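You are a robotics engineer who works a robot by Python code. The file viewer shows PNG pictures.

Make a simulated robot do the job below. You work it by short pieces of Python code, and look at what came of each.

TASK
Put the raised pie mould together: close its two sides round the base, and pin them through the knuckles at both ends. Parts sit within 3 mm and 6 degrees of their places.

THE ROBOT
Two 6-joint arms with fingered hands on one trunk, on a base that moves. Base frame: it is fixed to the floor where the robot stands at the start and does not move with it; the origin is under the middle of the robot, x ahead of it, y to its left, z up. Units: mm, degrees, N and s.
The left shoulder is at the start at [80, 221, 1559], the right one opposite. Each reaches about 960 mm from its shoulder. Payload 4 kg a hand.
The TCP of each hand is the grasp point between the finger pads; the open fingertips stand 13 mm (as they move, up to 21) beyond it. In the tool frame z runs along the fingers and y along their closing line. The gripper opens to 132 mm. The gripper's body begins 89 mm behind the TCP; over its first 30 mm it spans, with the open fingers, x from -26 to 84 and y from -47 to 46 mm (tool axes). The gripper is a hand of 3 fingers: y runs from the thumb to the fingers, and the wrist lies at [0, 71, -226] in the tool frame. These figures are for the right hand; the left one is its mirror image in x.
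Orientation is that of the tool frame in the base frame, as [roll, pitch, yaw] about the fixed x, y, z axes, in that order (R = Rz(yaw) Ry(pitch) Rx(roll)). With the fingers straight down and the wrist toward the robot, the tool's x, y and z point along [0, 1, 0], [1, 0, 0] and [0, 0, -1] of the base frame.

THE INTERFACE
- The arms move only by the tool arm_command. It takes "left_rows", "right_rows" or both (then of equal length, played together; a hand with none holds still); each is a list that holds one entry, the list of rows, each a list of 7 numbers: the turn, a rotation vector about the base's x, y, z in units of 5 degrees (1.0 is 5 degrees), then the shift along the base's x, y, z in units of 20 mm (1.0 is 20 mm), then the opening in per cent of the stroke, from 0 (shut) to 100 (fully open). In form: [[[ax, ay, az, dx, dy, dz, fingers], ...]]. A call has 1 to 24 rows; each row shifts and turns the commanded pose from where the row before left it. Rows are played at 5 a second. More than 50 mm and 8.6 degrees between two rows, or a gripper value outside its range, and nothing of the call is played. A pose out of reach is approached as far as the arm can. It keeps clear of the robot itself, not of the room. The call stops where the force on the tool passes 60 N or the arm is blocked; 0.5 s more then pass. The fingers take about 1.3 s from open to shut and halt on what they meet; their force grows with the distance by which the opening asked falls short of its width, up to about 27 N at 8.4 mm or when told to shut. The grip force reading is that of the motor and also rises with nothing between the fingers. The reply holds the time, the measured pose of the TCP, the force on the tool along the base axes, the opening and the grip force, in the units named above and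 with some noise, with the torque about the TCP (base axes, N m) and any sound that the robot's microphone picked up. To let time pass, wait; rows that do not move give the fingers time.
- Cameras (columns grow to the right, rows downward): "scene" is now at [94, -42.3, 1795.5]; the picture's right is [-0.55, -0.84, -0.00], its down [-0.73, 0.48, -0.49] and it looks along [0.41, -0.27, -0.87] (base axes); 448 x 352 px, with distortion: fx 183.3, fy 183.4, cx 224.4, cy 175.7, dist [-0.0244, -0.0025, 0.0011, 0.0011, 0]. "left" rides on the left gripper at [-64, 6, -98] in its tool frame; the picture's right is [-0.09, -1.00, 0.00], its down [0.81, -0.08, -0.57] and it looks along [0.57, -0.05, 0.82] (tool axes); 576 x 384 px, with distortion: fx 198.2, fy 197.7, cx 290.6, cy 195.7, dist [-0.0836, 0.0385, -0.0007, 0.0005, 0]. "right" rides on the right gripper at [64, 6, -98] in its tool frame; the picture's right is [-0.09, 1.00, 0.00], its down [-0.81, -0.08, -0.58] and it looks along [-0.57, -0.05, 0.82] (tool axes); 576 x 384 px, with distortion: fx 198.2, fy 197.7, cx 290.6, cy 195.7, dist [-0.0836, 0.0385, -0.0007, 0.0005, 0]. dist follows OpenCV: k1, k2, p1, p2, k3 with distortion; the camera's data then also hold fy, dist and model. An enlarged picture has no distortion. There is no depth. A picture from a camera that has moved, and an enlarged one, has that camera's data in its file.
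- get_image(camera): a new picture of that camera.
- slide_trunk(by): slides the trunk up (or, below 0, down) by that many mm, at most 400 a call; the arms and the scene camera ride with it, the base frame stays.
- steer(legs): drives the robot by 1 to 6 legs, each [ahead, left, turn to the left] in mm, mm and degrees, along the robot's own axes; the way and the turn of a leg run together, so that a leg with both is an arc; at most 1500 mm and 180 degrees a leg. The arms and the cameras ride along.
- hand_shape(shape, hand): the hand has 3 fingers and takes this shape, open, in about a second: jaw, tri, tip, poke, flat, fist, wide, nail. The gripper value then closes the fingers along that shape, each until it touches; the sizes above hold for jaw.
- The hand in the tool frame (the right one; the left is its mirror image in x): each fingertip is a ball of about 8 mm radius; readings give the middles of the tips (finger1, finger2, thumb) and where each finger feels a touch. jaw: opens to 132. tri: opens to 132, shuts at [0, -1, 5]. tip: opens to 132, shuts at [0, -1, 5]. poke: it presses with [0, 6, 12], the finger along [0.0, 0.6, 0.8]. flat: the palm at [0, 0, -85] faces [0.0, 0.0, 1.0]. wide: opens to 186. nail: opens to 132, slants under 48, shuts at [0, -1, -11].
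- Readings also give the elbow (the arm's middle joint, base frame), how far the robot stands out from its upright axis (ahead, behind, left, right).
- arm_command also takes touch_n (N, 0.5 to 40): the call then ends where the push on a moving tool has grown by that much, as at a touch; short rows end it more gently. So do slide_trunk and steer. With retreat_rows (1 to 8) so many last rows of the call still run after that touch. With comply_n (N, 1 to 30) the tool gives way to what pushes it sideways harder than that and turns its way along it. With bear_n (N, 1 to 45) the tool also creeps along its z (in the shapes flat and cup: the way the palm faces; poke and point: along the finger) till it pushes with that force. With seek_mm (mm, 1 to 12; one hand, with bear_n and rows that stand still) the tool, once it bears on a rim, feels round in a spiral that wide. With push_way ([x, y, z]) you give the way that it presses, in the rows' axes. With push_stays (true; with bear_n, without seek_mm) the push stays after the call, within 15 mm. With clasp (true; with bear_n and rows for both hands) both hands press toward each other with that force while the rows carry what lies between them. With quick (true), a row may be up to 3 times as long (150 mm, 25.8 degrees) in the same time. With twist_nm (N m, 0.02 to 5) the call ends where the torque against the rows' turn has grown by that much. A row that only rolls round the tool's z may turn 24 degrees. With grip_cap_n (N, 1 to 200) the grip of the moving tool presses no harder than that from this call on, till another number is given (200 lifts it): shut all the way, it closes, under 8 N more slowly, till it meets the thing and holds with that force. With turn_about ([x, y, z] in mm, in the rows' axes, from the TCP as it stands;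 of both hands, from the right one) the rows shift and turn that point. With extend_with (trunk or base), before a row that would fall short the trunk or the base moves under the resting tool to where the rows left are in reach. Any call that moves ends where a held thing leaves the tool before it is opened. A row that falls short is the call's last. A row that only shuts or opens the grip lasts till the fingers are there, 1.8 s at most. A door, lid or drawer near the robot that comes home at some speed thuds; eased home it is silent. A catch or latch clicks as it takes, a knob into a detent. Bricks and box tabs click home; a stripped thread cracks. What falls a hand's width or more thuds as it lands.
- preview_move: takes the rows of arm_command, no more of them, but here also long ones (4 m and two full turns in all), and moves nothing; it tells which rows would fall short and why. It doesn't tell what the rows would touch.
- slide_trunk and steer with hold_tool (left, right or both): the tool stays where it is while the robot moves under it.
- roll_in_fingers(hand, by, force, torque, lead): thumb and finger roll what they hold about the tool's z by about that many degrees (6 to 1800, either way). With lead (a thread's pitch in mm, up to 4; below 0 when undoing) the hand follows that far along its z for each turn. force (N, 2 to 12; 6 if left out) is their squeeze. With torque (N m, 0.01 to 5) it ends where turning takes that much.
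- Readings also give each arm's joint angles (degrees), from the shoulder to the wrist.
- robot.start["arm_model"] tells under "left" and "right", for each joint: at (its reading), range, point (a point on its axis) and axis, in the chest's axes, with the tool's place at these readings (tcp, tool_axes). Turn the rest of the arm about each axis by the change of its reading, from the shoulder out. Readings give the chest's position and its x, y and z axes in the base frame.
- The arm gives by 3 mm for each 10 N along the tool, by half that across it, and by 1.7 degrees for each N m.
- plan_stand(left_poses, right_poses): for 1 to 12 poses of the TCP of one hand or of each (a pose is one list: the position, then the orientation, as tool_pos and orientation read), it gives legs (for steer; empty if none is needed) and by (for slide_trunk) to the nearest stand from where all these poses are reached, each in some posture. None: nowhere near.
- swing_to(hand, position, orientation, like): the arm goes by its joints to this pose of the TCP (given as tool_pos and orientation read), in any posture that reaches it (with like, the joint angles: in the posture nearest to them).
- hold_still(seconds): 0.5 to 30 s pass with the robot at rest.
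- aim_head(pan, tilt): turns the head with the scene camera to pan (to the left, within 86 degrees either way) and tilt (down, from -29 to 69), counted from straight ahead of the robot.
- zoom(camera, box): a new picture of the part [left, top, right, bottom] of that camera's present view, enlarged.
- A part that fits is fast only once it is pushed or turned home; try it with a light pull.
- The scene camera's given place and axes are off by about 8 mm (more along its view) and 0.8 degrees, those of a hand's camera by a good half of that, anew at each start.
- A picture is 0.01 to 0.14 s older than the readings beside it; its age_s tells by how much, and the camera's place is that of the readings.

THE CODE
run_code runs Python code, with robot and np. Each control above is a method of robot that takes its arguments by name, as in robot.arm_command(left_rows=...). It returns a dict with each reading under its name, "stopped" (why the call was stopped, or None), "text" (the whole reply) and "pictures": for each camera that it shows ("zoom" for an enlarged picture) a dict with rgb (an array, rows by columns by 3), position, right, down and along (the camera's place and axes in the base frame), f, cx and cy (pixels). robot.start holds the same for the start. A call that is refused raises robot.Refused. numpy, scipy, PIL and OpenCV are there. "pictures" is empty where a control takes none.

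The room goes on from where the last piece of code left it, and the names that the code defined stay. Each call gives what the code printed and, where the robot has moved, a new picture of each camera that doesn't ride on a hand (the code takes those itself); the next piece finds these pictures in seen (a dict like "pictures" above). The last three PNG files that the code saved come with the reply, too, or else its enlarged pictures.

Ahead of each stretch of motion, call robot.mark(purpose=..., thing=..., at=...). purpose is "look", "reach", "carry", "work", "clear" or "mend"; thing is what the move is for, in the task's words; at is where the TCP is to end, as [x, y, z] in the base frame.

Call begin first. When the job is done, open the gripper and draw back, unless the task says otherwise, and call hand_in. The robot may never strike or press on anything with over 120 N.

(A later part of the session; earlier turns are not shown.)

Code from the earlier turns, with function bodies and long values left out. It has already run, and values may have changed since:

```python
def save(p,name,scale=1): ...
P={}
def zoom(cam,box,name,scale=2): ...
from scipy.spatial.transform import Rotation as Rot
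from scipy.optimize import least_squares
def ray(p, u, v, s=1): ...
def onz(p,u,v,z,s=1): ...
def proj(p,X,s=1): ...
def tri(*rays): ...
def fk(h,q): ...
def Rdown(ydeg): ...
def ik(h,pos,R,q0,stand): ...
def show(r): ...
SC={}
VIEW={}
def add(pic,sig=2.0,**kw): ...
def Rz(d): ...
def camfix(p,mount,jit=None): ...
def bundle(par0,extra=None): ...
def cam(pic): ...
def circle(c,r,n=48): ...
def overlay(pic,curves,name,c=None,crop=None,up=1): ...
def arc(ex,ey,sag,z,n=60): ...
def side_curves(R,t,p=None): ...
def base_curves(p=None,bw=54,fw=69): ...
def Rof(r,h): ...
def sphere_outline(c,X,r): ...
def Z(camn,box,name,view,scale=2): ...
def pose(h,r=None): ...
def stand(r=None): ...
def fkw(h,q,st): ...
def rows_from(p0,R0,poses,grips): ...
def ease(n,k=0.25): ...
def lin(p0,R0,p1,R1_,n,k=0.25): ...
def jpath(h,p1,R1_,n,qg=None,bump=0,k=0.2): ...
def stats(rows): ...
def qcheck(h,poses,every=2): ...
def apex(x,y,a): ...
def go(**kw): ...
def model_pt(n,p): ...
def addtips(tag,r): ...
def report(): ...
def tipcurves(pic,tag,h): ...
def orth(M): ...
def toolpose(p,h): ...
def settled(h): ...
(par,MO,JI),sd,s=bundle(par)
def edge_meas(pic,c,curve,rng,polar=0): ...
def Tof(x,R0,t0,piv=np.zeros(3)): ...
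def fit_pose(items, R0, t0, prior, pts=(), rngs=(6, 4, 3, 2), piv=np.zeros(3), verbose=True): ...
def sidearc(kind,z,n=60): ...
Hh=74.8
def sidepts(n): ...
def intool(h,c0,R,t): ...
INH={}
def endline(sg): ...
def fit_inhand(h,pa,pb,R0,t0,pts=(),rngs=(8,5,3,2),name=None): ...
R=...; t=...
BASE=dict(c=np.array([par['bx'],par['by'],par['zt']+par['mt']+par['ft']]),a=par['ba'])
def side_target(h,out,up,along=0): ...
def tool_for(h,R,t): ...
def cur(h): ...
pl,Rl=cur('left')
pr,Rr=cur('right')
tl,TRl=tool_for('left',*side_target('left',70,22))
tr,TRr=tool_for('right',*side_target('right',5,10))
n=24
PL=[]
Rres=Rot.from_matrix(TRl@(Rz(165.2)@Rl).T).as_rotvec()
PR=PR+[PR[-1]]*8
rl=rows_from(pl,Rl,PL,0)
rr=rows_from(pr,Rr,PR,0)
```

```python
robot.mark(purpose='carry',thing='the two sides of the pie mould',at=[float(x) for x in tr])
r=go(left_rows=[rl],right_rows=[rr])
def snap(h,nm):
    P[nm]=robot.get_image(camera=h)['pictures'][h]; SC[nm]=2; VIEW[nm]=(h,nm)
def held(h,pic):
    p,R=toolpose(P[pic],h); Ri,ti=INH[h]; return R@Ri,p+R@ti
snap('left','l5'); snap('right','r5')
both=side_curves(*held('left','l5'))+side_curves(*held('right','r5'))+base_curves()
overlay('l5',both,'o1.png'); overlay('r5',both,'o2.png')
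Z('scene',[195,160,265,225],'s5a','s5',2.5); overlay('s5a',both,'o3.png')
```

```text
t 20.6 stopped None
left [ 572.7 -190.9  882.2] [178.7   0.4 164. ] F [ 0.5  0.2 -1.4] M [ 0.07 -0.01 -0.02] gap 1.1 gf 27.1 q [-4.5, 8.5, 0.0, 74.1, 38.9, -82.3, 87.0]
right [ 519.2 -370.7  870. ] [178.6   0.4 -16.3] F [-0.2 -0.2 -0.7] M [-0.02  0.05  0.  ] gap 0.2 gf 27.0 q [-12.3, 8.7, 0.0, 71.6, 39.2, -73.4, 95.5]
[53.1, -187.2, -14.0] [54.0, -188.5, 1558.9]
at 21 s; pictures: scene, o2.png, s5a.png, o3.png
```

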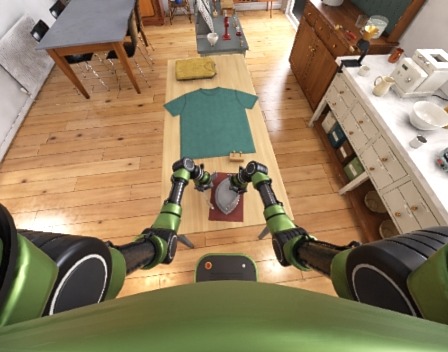

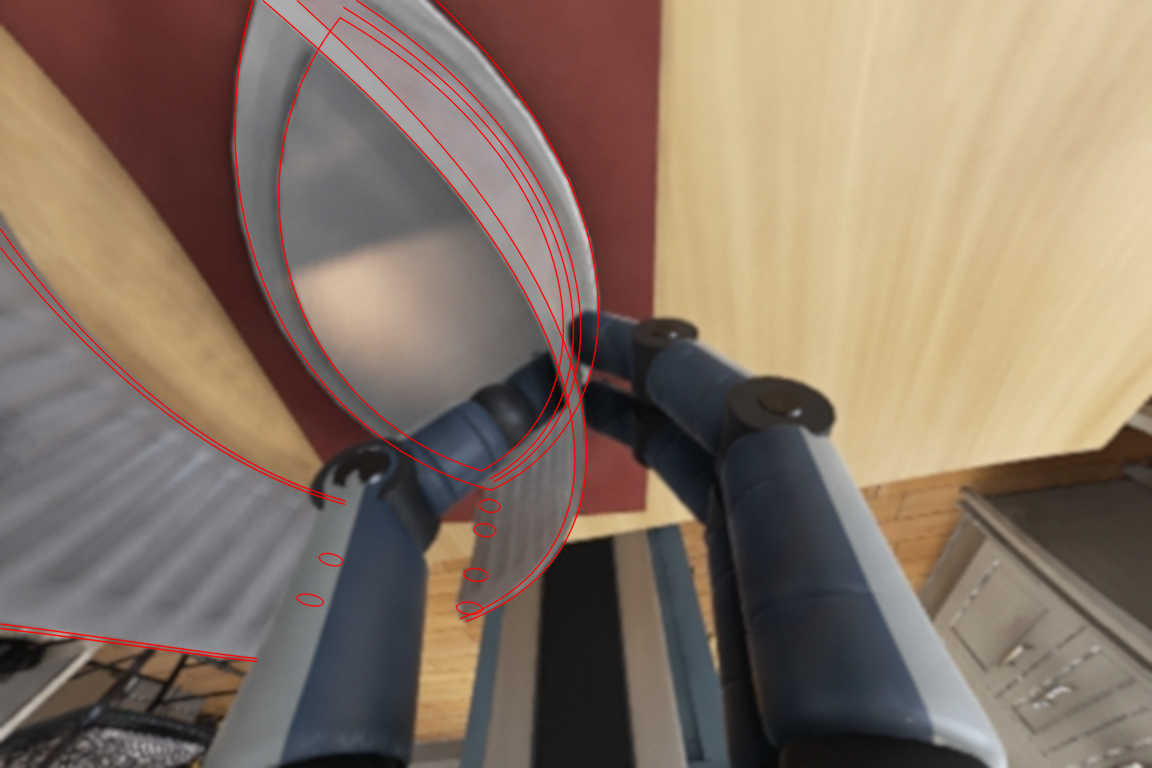

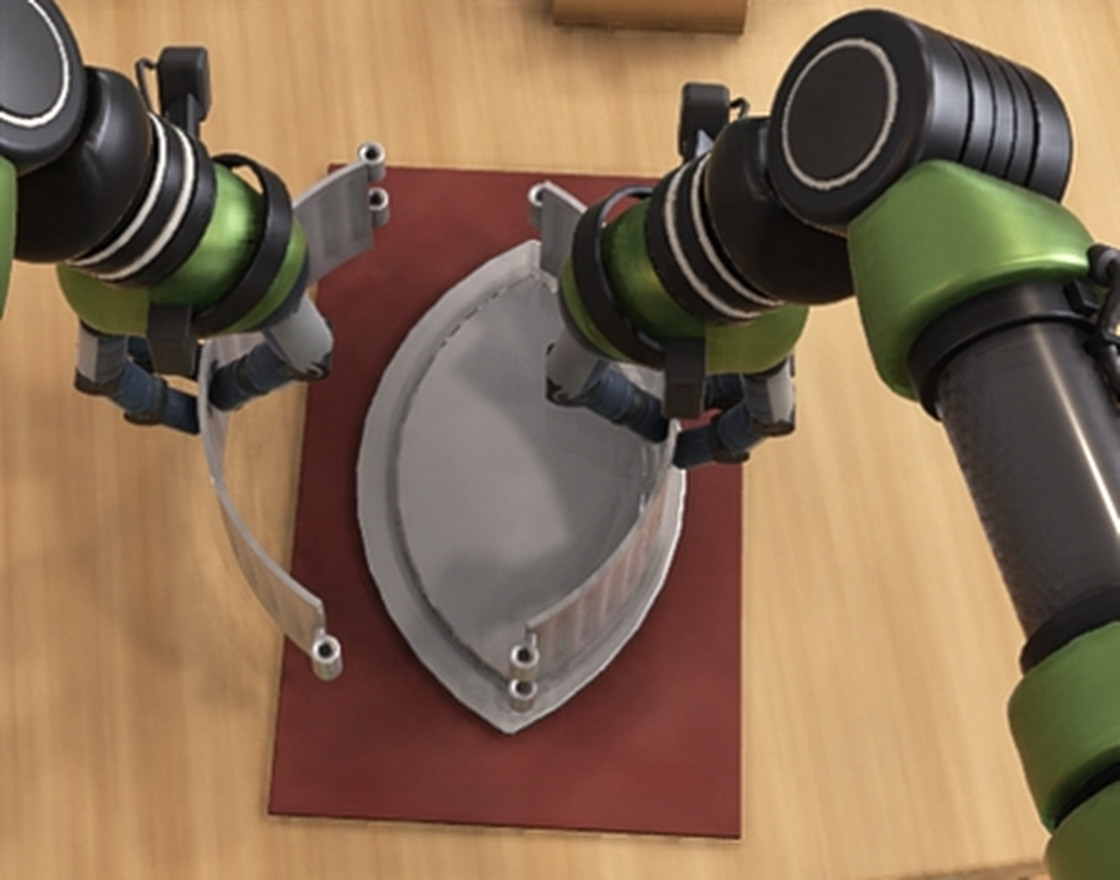

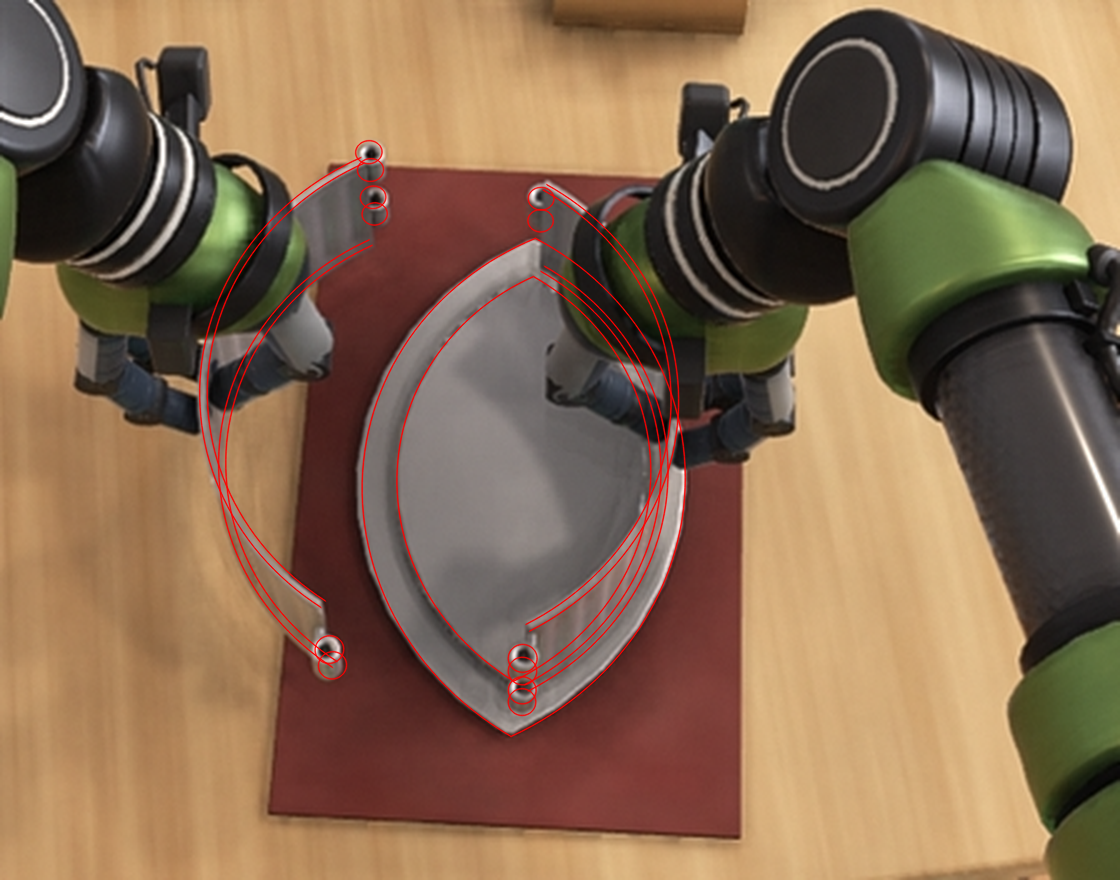

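```python
def lens(L,w,z,sg,n=60): return arc(L,0,w,z,n)*[1,sg,1]
# widths of boss and flange from the clean earlier pictures
Rb=Rz(BASE['a']); 
for pic in ('zl_base2','zB','zB1','s2a'):
    c=cam(pic)
    for nm,L,w,z in(('boss',92.5,54,4.8),('flange',114,69.5,0)):
        out=[]
        for sg in(1,-1):
            cv=lens(L,w,z,sg)@Rb.T+BASE['c']; m=edge_meas(pic,c,cv,4)
            X=np.array([Rb.T@(onz(c,*a[1],cv[0,2])-BASE['c']) for a in m])
            Rr=(L*L+w*w)/(2*w); d=np.hypot(X[:,0],X[:,1]-sg*(Rr-w))-Rr
            out.append(np.median(d).round(2))
        print(pic,nm,out)
Z('right',[100,0,340,160],'r5a','r5'); Z('right',[100,120,340,280],'r5b','r5')
overlay('r5a',both,'o1.png'); overlay('r5b',both,'o2.png')
```

```text
zl_base2 boss [np.float64(-0.32), np.float64(-0.65)]
zl_base2 flange [np.float64(-0.45), np.float64(0.23)]
zB boss [np.float64(-1.37), np.float64(-0.58)]
zB flange [np.float64(-0.66), np.float64(0.4)]
zB1 boss [np.float64(-1.1), np.float64(-0.16)]
zB1 flange [np.float64(-0.47), np.float64(0.41)]
s2a boss [np.float64(-0.85), np.float64(-0.54)]
s2a flange [np.float64(-0.43), np.float64(0.35)]
at 21 s; pictures: r5b.png, o1.png, o2.png
```

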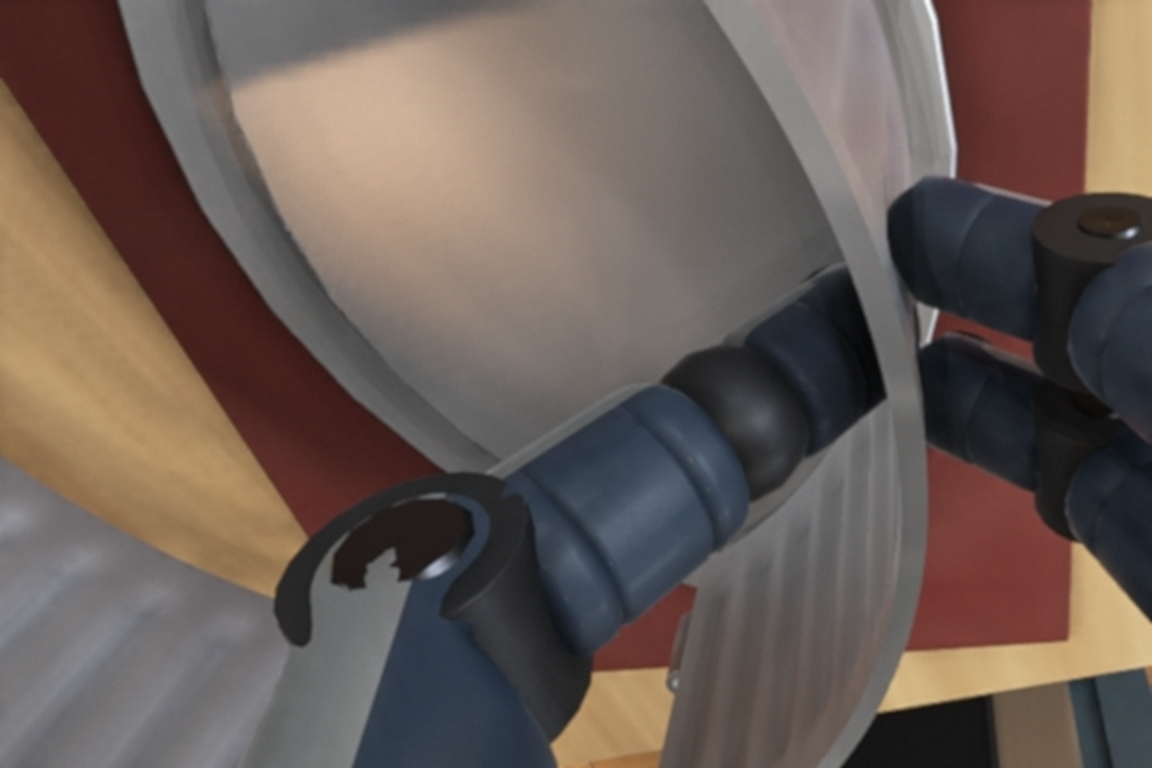

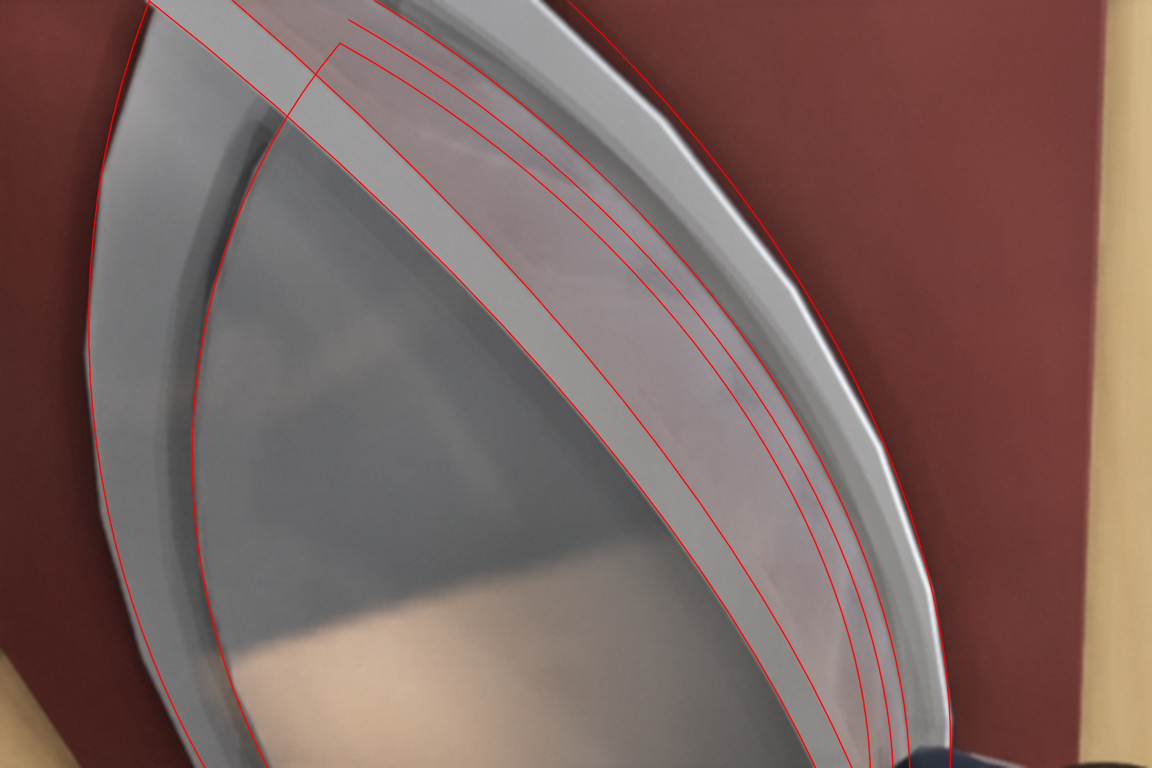

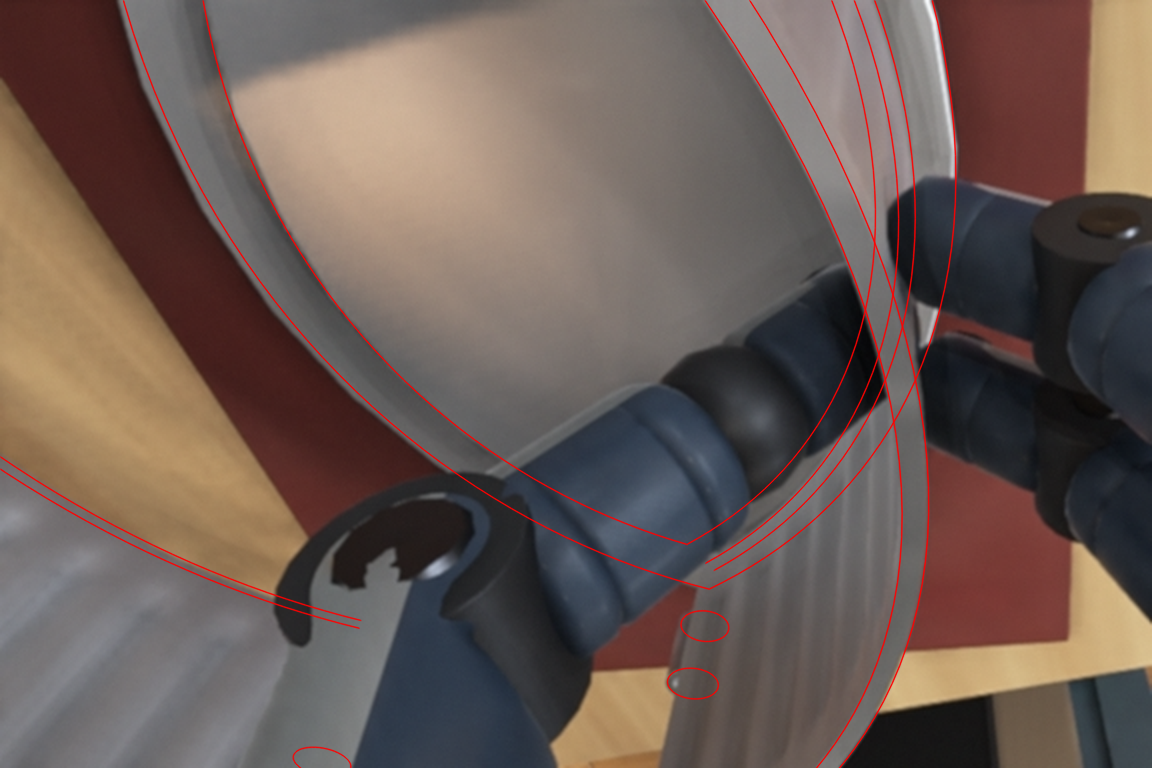

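```python
BASE['c']=BASE['c']+Rb@[0,0.35,0]
def base_curves(R=None,t=None):
    R=Rz(BASE['a']) if R is None else R; t=BASE['c'] if t is None else t
    return [lens(L,w,z,sg)@R.T+t for sg in(1,-1) for L,w,z in((92.3,53.5,4.8),(113.3,69.4,0))]
fl=lambda sg: lens(113.3,69.4,0,sg,90); bo=lambda sg: lens(92.3,53.5,4.8,sg,90)
Rb5,tb5=fit_pose([('r5a',cam('r5a'),[fl(1)[42:86],fl(-1)[40:86],bo(-1)[40:75]]),('r5b',cam('r5b'),[fl(-1)[24:60],bo(-1)[24:60]])],Rb,BASE['c'],[2,2,1,.15,.15,.4],rngs=(6,4,3))
def rel(Rs,ts,Rb_,tb_,h):
    R=Rb_.T@Rs@(Rz(180) if h=='left' else np.eye(3)); t=Rb_.T@(ts-tb_)
    print(h,'side centre in base frame',t,'rot',np.degrees(Rot.from_matrix(R).as_rotvec()))
    return R,t
rel(*held('right','r5'),Rb5,tb5,'right'); rel(*held('right','r5'),Rb,BASE['c'],'right')
# scene camera check
c=cam('s5a')
Rbs,tbs=fit_pose([('s5a',c,[fl(1)[3:38],fl(-1)[3:87]])],Rb,BASE['c'],[2,2,.1,.01,.01,.4],rngs=(4,3))
Rs,ts=held('right','r5')
Rs,ts=fit_pose([],Rs,ts,[2,2,.1,.01,.01,.6],pts=[('s5a',c,sidepts('u'),(524,655),1.5),('s5a',c,sidepts('l'),(521,690),1.5),('s5a',c,sidepts('s'),(539,195),2)],rngs=())
rel(Rs,ts,Rbs,tbs,'right')
```

```text
fit dx [-0.73  0.29 -2.05  2.51  0.1   1.47] sd [0.18 0.09 0.27 0.27 0.18 0.19] n 173 med 0.73
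right side centre in base frame [-0.1  -3.12 10.56] rot [-2.59 -0.5  -1.03]
right side centre in base frame [-0.64 -3.49  8.37] rot [-0.21  0.31  0.45]
fit dx [0.15 0.94 0.01 0.   0.   0.26] sd [0.14 0.12 0.1  0.01 0.01 0.15] n 125 med 0.34
fit dx [ 0.72  0.01  0.    0.   -0.    0.21] sd [0.39 0.44 0.1  0.01 0.01 0.24] n 12 med 0.36
right side centre in base frame [ 0.15 -4.21  8.37] rot [-0.21  0.31  0.4 ]
at 21 s; pictures: none, as the robot has not moved
```

```python
c=cam('zl_base2')
FV=np.array([Rb.T@(onz(c,u,v,BASE['c'][2],2)-BASE['c']) for u,v in [(74,369),(135,290),(220,215),(322,155),(438,115),(553,96),(675,101),(790,129),(888,180),(968,245),(1027,322),(1066,405),(1081,492)]])
BV=np.array([Rb.T@(onz(c,u,v,BASE['c'][2]+3.5,2)-BASE['c']) for u,v in [(166,386),(218,330),(288,274),(373,231),(463,202),(560,189),(657,194),(748,214),(828,250),(897,301),(948,358),(984,424),(1001,492)]])
print(FV.T,BV.T)
sym=lambda V: (V+V[::-1]*[-1,1,1])/2
FV=sym(FV);BV=sym(BV); FV[[0,-1],1]=0; FV[[0,-1],0]*=114/113.1
def poly(V,sg,k=7):
    V=V[::-1]; return np.concatenate([V[i]+np.outer((np.arange(k)+0.5)/k,V[i+1]-V[i]) for i in range(len(V)-1)])*[1,sg,1]
fl=lambda sg: poly(FV,sg)
def fit_pose(items,R0,t0,prior,pts=(),rngs=(6,4,3,2),piv=np.zeros(3),verbose=True):
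    x=np.zeros(6); prior=np.array(prior,float)
    def run(M,x):
        def f(x):
            R,t=Tof(x,R0,t0,piv); res=[x/prior]
            for c,Xl,uv,nn,w in M:
                e=np.sum((proj(c,Xl@R.T+t)-uv)*nn,1)*w/0.8
                res.append(0.6*np.sign(e)*1.5*np.sqrt(np.log1p((e/1.5)**2)))
            for pic,c,Xl,uv,sg in pts: res.append((proj(c,R@np.array(Xl,float)+t,SC[pic])[0]-uv)/sg)
            return np.concatenate(res)
        return least_squares(f,x)
    if pts: s=run([],x); x=s.x
    for rng in rngs:
        R,t=Tof(x,R0,t0,piv); M=[]
        for pic,c,curves in items:
            for cv in curves:
                m=edge_meas(pic,c,cv@R.T+t,rng)
                if m: M.append((c,cv[[a[0] for a in m]],np.array([a[1] for a in m]),np.array([a[2] for a in m]),np.array([a[3] for a in m])))
        s=run(M,x); x=s.x
    if verbose: print('fit dx',x,'sd',np.sqrt(np.diag(np.linalg.inv(s.jac.T@s.jac))),'n',len(s.fun),'med',np.median(np.abs(s.fun)).round(2))
    return Tof(x,R0,t0,piv)
def base_curves(R=None,t=None):
    R=Rz(BASE['a']) if R is None else R; t=BASE['c'] if t is None else t
    return [V*[1,sg,1]@R.T+t for sg in(1,-1) for V in (FV,BV)]
Rb5,tb5=fit_pose([('r5a',cam('r5a'),[fl(1)[40:80],fl(-1)[38:80]]),('r5b',cam('r5b'),[fl(-1)[22:56]])],Rb,BASE['c'],[2,2,1,.1,.1,.3],rngs=(8,5,3))
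_=rel(*held('right','r5'),Rb5,tb5,'right')
overlay('r5a',base_curves(Rb5,tb5),'o1.png')
c=cam('s5a')
Rbs,tbs=fit_pose([('s5a',c,[fl(1)[3:36],fl(-1)[3:82]])],Rb,BASE['c'],[2,2,.1,.01,.01,.4],rngs=(4,3))
_=rel(Rs,ts,Rbs,tbs,'right')
```

```text
[[ 113.12  101.03   84.87   66.02   44.73   23.45   -0.    -23.54  -45.81  -66.47  -84.92 -100.87 -113.04]
 [   0.13  -18.96  -36.71  -51.08  -61.56  -67.98  -70.26  -68.24  -61.44  -51.14  -37.18  -20.38   -0.63]
 [   0.      0.      0.      0.      0.      0.      0.      0.      0.      0.      0.      0.      0.  ]] [[ 93.18  83.22  70.09  54.22  37.43  18.98  -0.17 -19.08 -37.17 -54.66 -69.65 -82.96 -93.04]
 [ -0.18 -14.05 -27.79 -38.76 -46.83 -51.88 -53.51 -52.13 -47.3  -38.98 -28.52 -15.07   0.21]
 [  3.5    3.5    3.5    3.5    3.5    3.5    3.5    3.5    3.5    3.5    3.5    3.5    3.5 ]]
fit dx [-0.67  0.82 -0.26 -0.01  0.01  0.04] sd [0.15 0.1  0.21 0.1  0.1  0.14] n 105 med 0.11
right side centre in base frame [ 0.23 -4.08  8.63] rot [-0.2   0.31  0.41]
fit dx [ 0.04  0.89  0.    0.   -0.    0.25] sd [0.25 0.21 0.1  0.01 0.01 0.23] n 118 med 0.08
right side centre in base frame [ 0.25 -4.13  8.37] rot [-0.21  0.31  0.41]
at 21 s; pictures: o1.png
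```

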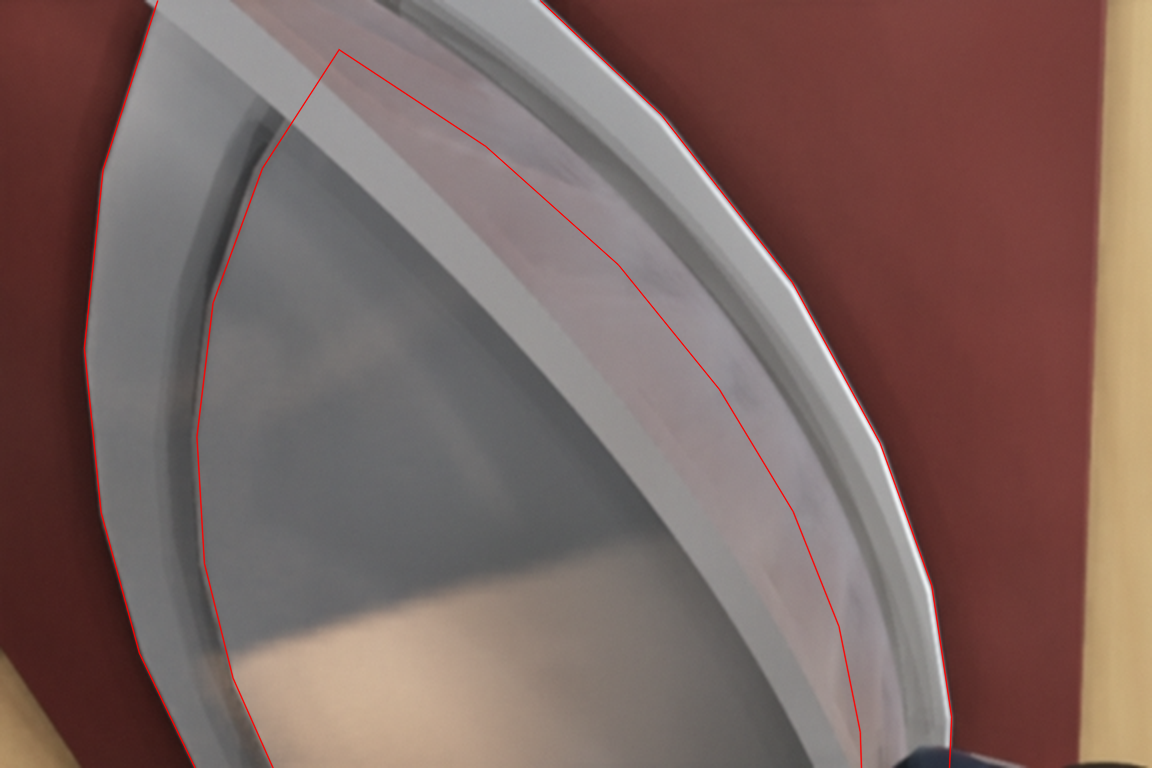

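```python
def corr_rows(h,pic,Rs,ts,Rb_,tb_,wps,g=0):
    # rows that take the held side from its measured pose through waypoints (along,out,up) relative to the base
    p0,R0=toolpose(P[pic],h); Ri,ti=R0.T@Rs,R0.T@(ts-p0); poses=[]
    for al,out,up in wps:
        R=Rb_@(Rz(180) if h=='left' else np.eye(3)); t=tb_+R@[0,-out,up]+Rb_@[al,0,0]
        Rt=R@Ri.T; poses.append((t-Rt@ti,Rt))
    return rows_from(p0,R0,poses,g),poses
Rs5,ts5=held('right','r5')
rr,ps=corr_rows('right','r5',Rs5,ts5,Rb5,tb5,[(0,2.5,7),(0,1,5),(0,0.3,3),(0,0.2,1.5),(0,0.2,0.5),(0,0.2,-0.3),(0,0.2,-1.0),(0,0.2,-1.7)])
print(np.array(rr))
robot.mark(purpose='carry',thing='the right side of the pie mould',at=[float(x) for x in ps[-2][0]])
r=go(right_rows=[rr],touch_n=2.5)
snap('right','r6'); Z('right',[100,0,340,160],'r6a','r6'); Z('right',[100,120,340,280],'r6b','r6'); Z('right',[180,215,330,315],'r6c','r6'); Z('right',[110,0,320,140],'r6d','r6')
Rb6,tb6=fit_pose([('r6a',cam('r6a'),[fl(1)[40:80],fl(-1)[38:80]]),('r6b',cam('r6b'),[fl(-1)[22:56]])],Rb5,tb5,[2,2,1,.1,.1,.3],rngs=(8,5,3))
Rs6,ts6=fit_inhand('right','r6c','r6d',*held('right','r6'),rngs=(6,4,3))
_=rel(Rs6,ts6,Rb6,tb6,'right')
overlay('r6',side_curves(Rs6,ts6)+base_curves(Rb6,tb6),'o1.png')
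Z('scene',[205,165,255,225],'s6a','s6',2.5)
```

```text
[[ 0.02 -0.07 -0.08 -0.02  0.08 -0.09  0.  ]
 [ 0.    0.    0.    0.02  0.07 -0.1   0.  ]
 [ 0.    0.    0.    0.01  0.03 -0.1   0.  ]
 [ 0.    0.    0.    0.    0.   -0.08  0.  ]
 [ 0.    0.    0.   -0.   -0.   -0.05  0.  ]
 [ 0.    0.    0.   -0.   -0.   -0.04  0.  ]
 [ 0.    0.    0.   -0.   -0.   -0.03  0.  ]
 [ 0.    0.    0.   -0.   -0.   -0.03  0.  ]]
t 22.7 stopped stopped in row 8 (right hand): the force on the tool changed by as much as was asked; the commanded pose now lies on the row's line, as far along as the tool got
left [ 573.1 -191.   882.3] [178.7   0.4 164. ] F [ 0.3  0.1 -1.4] M [ 0.06  0.01 -0.03] gap 1.1 gf 27.5 q [-4.5, 8.5, 0.0, 74.1, 38.9, -82.3, 86.9]
right [ 519.8 -367.2  862.7] [179.1   0.  -16.8] F [ 0.  -0.6 -0.4] M [-0.04  0.03  0.  ] gap 0.2 gf 26.9 q [-12.6, 8.7, 0.0, 70.2, 39.8, -71.5, 94.9]
[53.1, -187.2, -14.0] [54.0, -188.5, 1558.9]
fit dx [-2.07 -1.69  0.42 -0.    0.01  0.03] sd [0.15 0.1  0.2  0.1  0.1  0.14] n 103 med 0.12
fit dx [-0.1   0.3  -0.17  0.01  0.15 -0.05] sd [0.26 0.06 0.13 0.06 0.08 0.1 ] n 181 med 0.17
right apex top in tool [  0.17   0.33 -21.65] rot vs nominal [ 1.13  0.16 -0.05]
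right side centre in base frame [-0.05  0.12  1.3 ] rot [ 0.24  0.08 -0.11]
at 23 s; pictures: scene, r6d.png, o1.png, s6a.png
```

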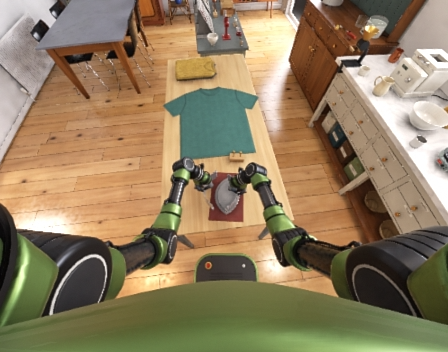

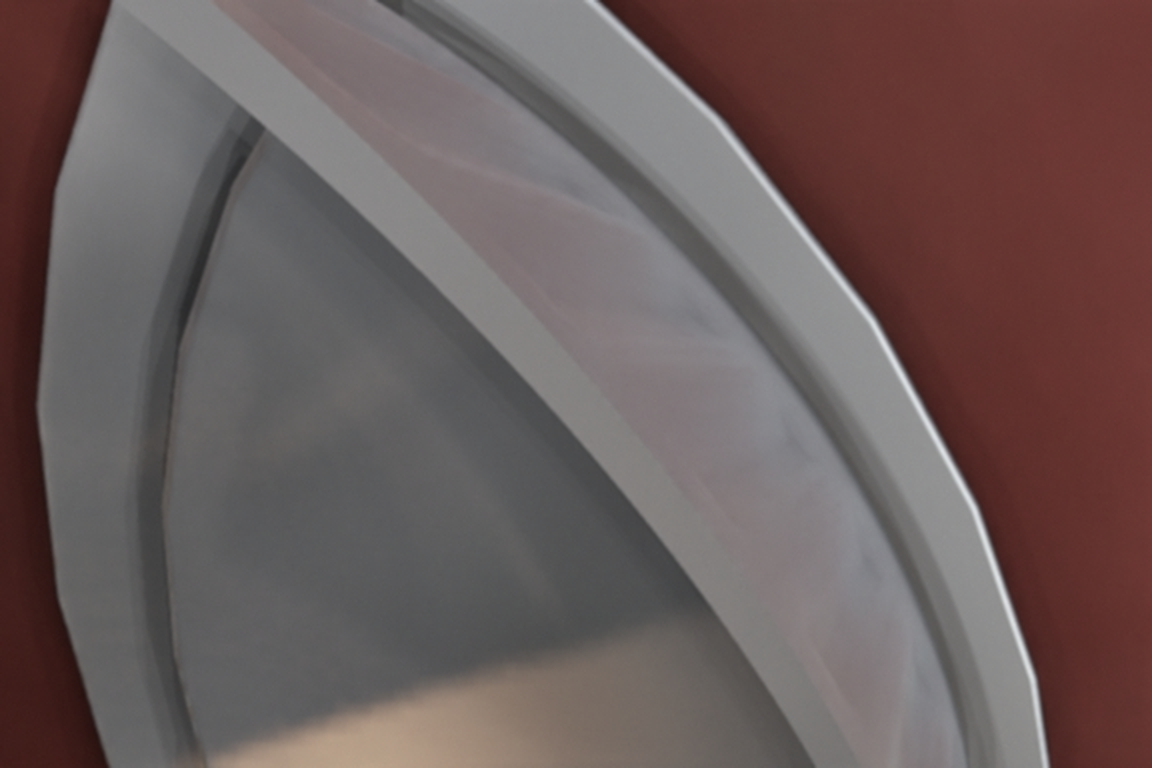

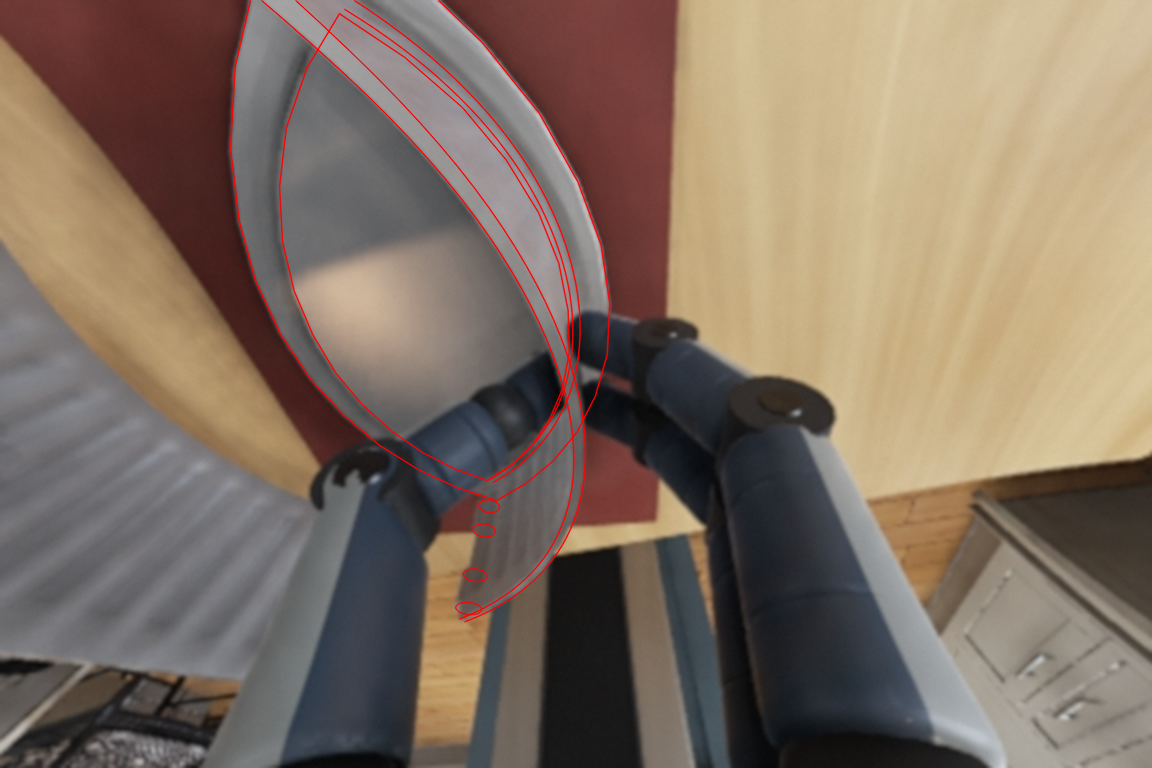

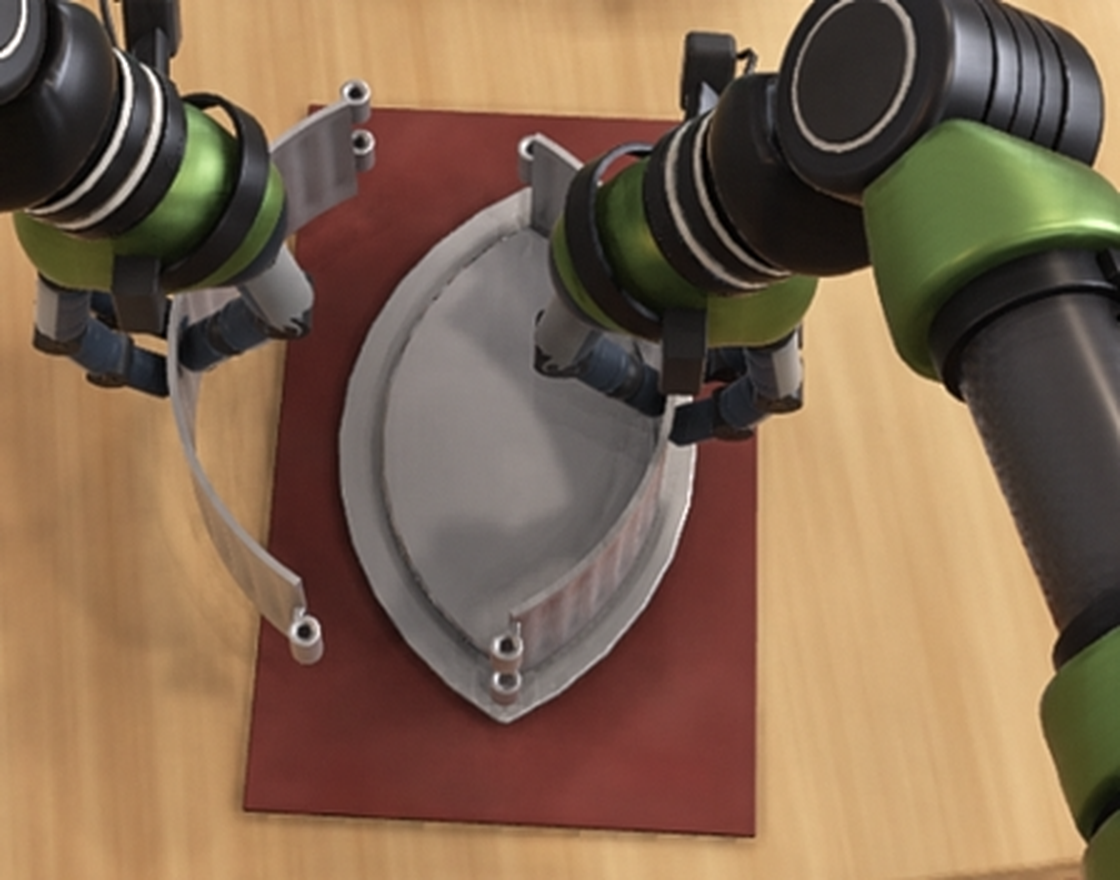

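```python
SR=rel(Rs6,ts6,Rb6,tb6,'right')
PROF=[(0,4.2),(2,6.2),(5,7.2),(9,7.6),(14,7.3),(19,6.4),(22,5.5)]
def pin_curves(top,ax,L=80,hl=22):
    ax=np.array(ax,float);ax/=np.linalg.norm(ax); a=np.cross(ax,[1,0,0]);a/=np.linalg.norm(a);b=np.cross(ax,a);t=np.linspace(0,2*np.pi,40)
    ring=lambda d,r: top+ax*d+r*(np.outer(np.cos(t),a)+np.outer(np.sin(t),b))
    return [ring(d,r) for d,r in PROF]+[ring(d,1.75) for d in (30,40,48,L)]
cs=[]
for k in 'lr':
    top=np.array([par['p_%sX'%k],par['p_%sY'%k],par['zt']+par['ph']]); hole=np.array([par['h_%sX'%k],par['h_%sY'%k],par['zt']+par['kh']])
    print(top,hole); cs+=pin_curves(top,top*[0,0,1]*0+[hole[0],hole[1],802]-top)
overlay('zl_pins',cs,'o1.png',crop=(250,220,700,700),up=2)
Z('scene',[222,145,252,169],'s6p','s6',2.5); overlay('s6p',cs,'o2.png')
```

```text
right side centre in base frame [-0.05  0.12  1.3 ] rot [ 0.24  0.08 -0.11]
[ 772.12 -413.01  884.89] [ 770.27 -411.83  837.03]
[ 757.47 -451.62  884.89] [ 757.34 -453.99  837.03]
at 23 s; pictures: o1.png, s6p.png, o2.png
```

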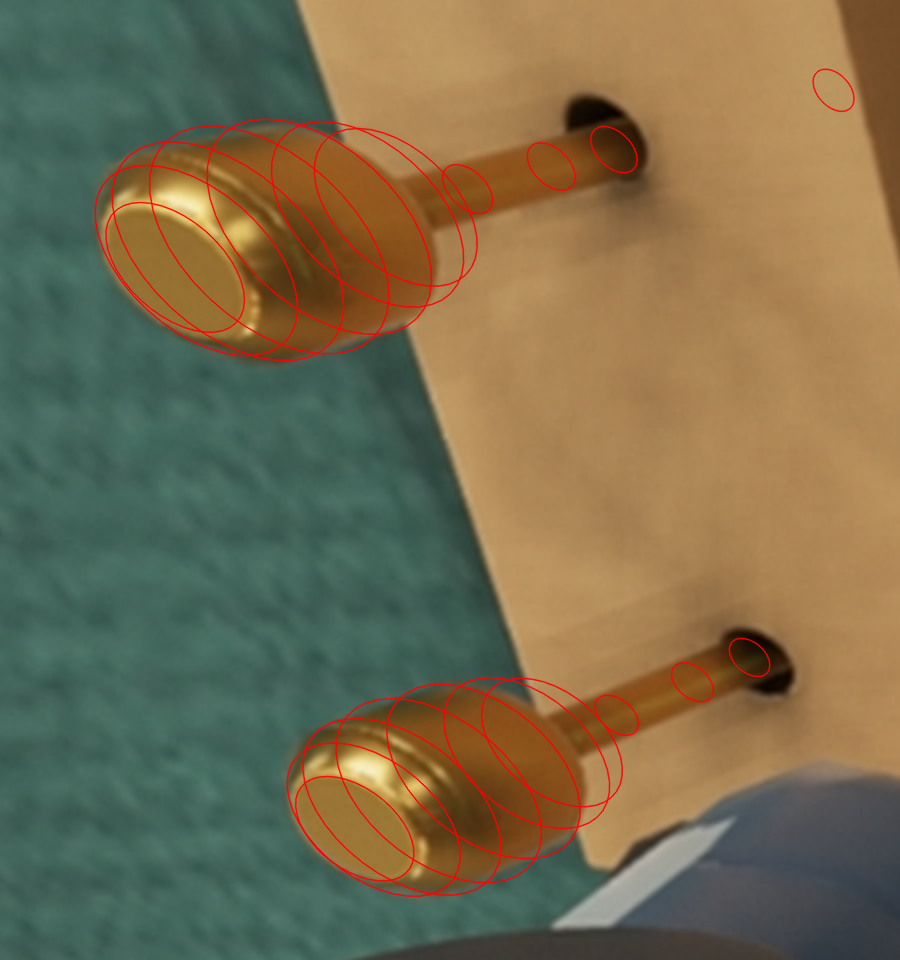

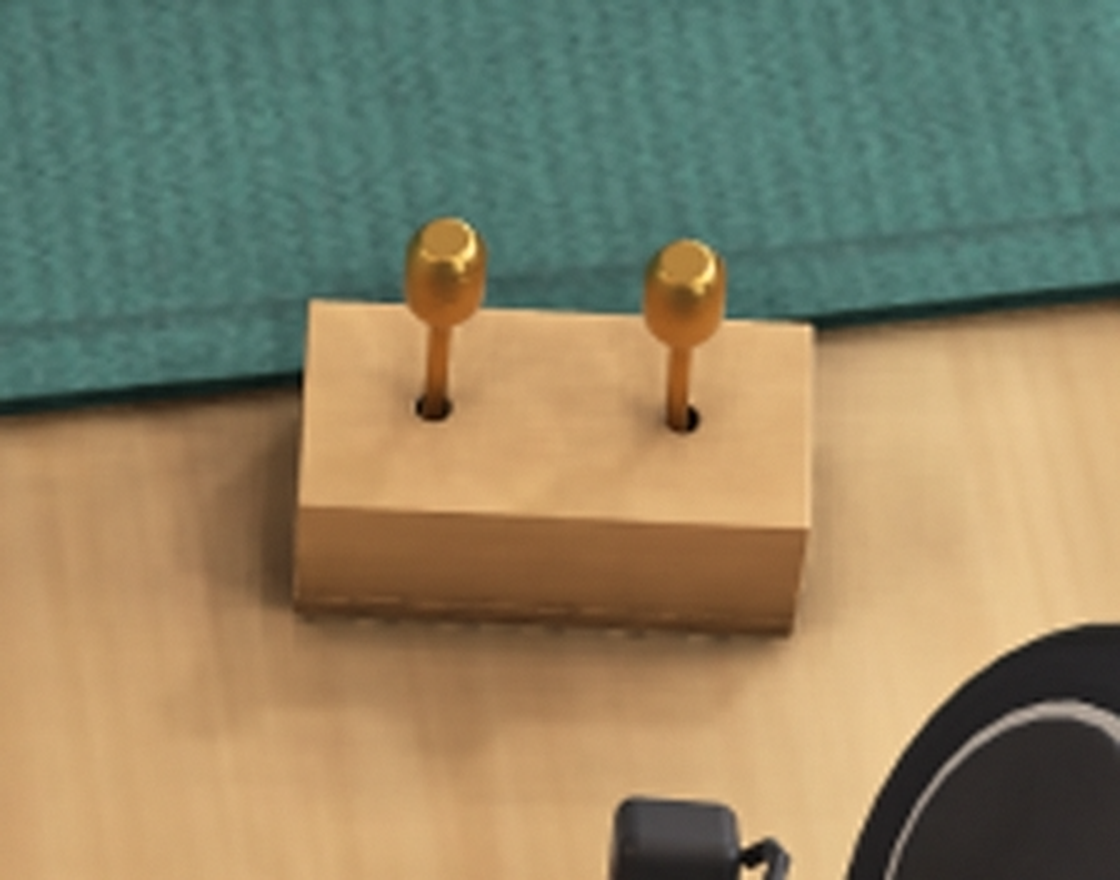

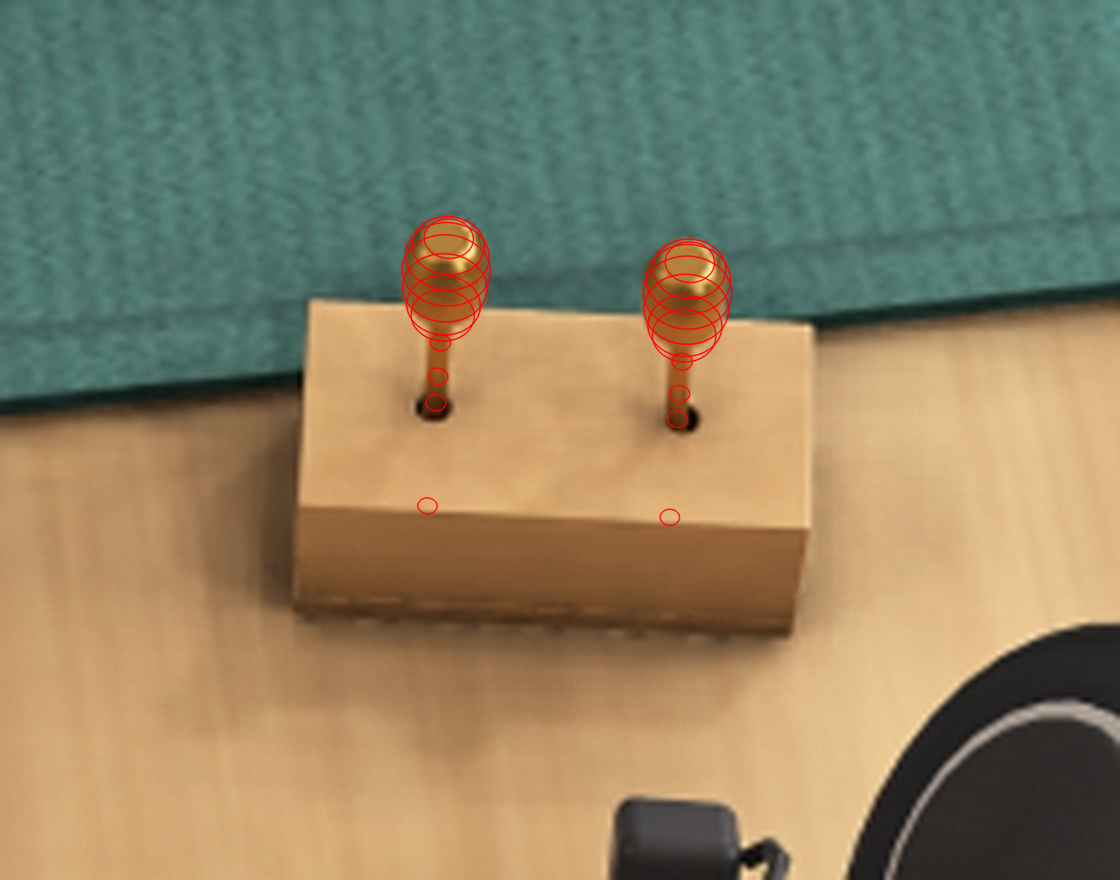

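```python
from scipy.interpolate import PchipInterpolator, CubicSpline
def spline(p0,R0,wps,R1_,n,k=0.2,rot_from=0.0):
    Pts=np.array([p0]+list(wps),float); d=np.r_[0,np.cumsum(np.linalg.norm(np.diff(Pts,axis=0),axis=1))]; f=PchipInterpolator(d/d[-1],Pts)
    w=Rot.from_matrix(R1_@R0.T).as_rotvec(); out=[]
    for s_ in ease(n,k):
        u=np.clip((s_-rot_from)/(1-rot_from),0,1); u=u*u*(3-2*u) if rot_from>0 else u
        out.append((f(s_),Rot.from_rotvec(w*u).as_matrix()@R0))
    return out
pr,Rr=cur('right'); pl,Rl=cur('left')
BASE['c']=BASE['c']+[0,0.3,0]
tl,TRl=tool_for('left',*side_target('left',17,5))
n=16
PR=spline(pr,Rr,[pr+[0,0,25],pr+[3,-2,50],pr+[50,-30,72],[660,-450,935]],Rdown(-145),n,rot_from=0.25)
PL=[(pl,Rl)]*7+lin(pl,Rl,tl,TRl,n-7)
rr=rows_from(pr,Rr,PR,[14]*6+list(np.linspace(14,24,n-6))); rl=rows_from(pl,Rl,PL,0)
qcheck('right',PR); print(stats(rr),stats(rl),tl)
t=robot.preview_move(left_rows=[rl],right_rows=[rr])['text']; print(t)
if t.startswith('every row'):
    robot.mark(purpose='clear',thing='the right side of the pie mould',at=[float(x) for x in pr])
    r=go(right_rows=[[[0,0,0,0,0,0,14]]])
    robot.mark(purpose='carry',thing='the left side of the pie mould',at=[float(x) for x in tl])
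    r=go(left_rows=[rl],right_rows=[rr])
    snap('left','l7'); snap('right','r7')
    Rb=Rz(BASE['a'])
    allc=side_curves(*held('left','l7'))+side_curves(Rb,BASE['c']+[0,0,1.2])+base_curves()
    overlay('l7',allc,'o1.png'); overlay('r7',allc,'o2.png')
    Z('scene',[200,162,260,225],'s7a','s7',2.5)
```

```text
0 [ 518. -367.  867.] tilt 1 yd -107 [-12.   8.   0.  71.  40. -72.  95.] 0.0
2 [ 519. -367.  891.] tilt 1 yd -107 [-12.   7.   0.  76.  39. -75.  98.] 0.0
4 [ 525. -372.  918.] tilt 1 yd -107 [-12.   8.   0.  80.  38. -79. 100.] 0.0
6 [ 552. -388.  932.] tilt 1 yd -112 [-10.  11.   0.  79.  38. -78. 104.] 0.0
8 [ 580. -404.  935.] tilt 1 yd -122 [ -9.  14.   0.  75.  37. -72. 111.] 0.0
10 [ 607. -420.  935.] tilt 0 yd -133 [ -8.  17.   0.  71.  34. -65. 119.] 0.0
12 [ 635. -436.  935.] tilt 0 yd -142 [ -7.  21.   0.  65.  32. -59. 125.] 0.0
14 [ 656. -448.  935.] tilt 0 yd -145 [ -7.  24.   0.  60.  32. -57. 126.] 0.0
15 [ 660. -450.  935.] tilt 0 yd -145 [ -6.  25.   0.  58.  32. -56. 126.] 0.0
max turn 5.6 max shift 18.8 max turn 0.0 max shift 7.7 [ 556.58 -241.83  866.21]
every row is in reach
left fingertips at the last pose, as now bent (base frame): [[569.0, -241.0, 864.0], [546.0, -233.0, 864.0], [554.0, -250.0, 864.0]]
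right fingertips at the last pose, as now bent (base frame): [[663.0, -463.0, 930.0], [649.0, -443.0, 930.0], [667.0, -446.0, 932.0]]
t 23.8 stopped None
left [ 572.9 -190.9  882.4] [178.7   0.4 164. ] F [-0.7  0.2 -1.4] M [ 0.04 -0.04  0.  ] gap 1.1 gf 27.1 q [-4.5, 8.5, 0.0, 74.1, 38.9, -82.3, 86.9]
right [ 519.7 -367.1  862.8] [179.2   0.  -16.8] F [0.1 0.5 0.1] M [-0.03 -0.01  0.  ] gap 19.2 gf 0.0 q [-12.6, 8.7, 0.0, 70.2, 39.9, -71.5, 94.8]
[53.1, -187.2, -14.0] [53.8, -188.5, 1558.9]
t 27.6 stopped None
left [ 556.3 -243.1  868. ] [178.7   0.4 164. ] F [-0.1  0.7 -1.8] M [ 0.06 -0.03 -0.02] gap 1.1 gf 26.6 q [-11.7, 9.7, 0.0, 69.8, 39.3, -75.4, 90.5]
right [ 661.5 -448.7  936.2] [179.8   0.1 -55.2] F [-0.8 -1.  -0.7] M [-0.02 -0.01 -0.05] gap 32.5 gf 0.0 q [-6.6, 25.0, 0.0, 59.2, 31.0, -56.6, 126.9]
[53.1, -187.2, -14.0] [55.3, -189.5, 1557.5]
at 28 s; pictures: scene, o1.png, o2.png, s7a.png
```

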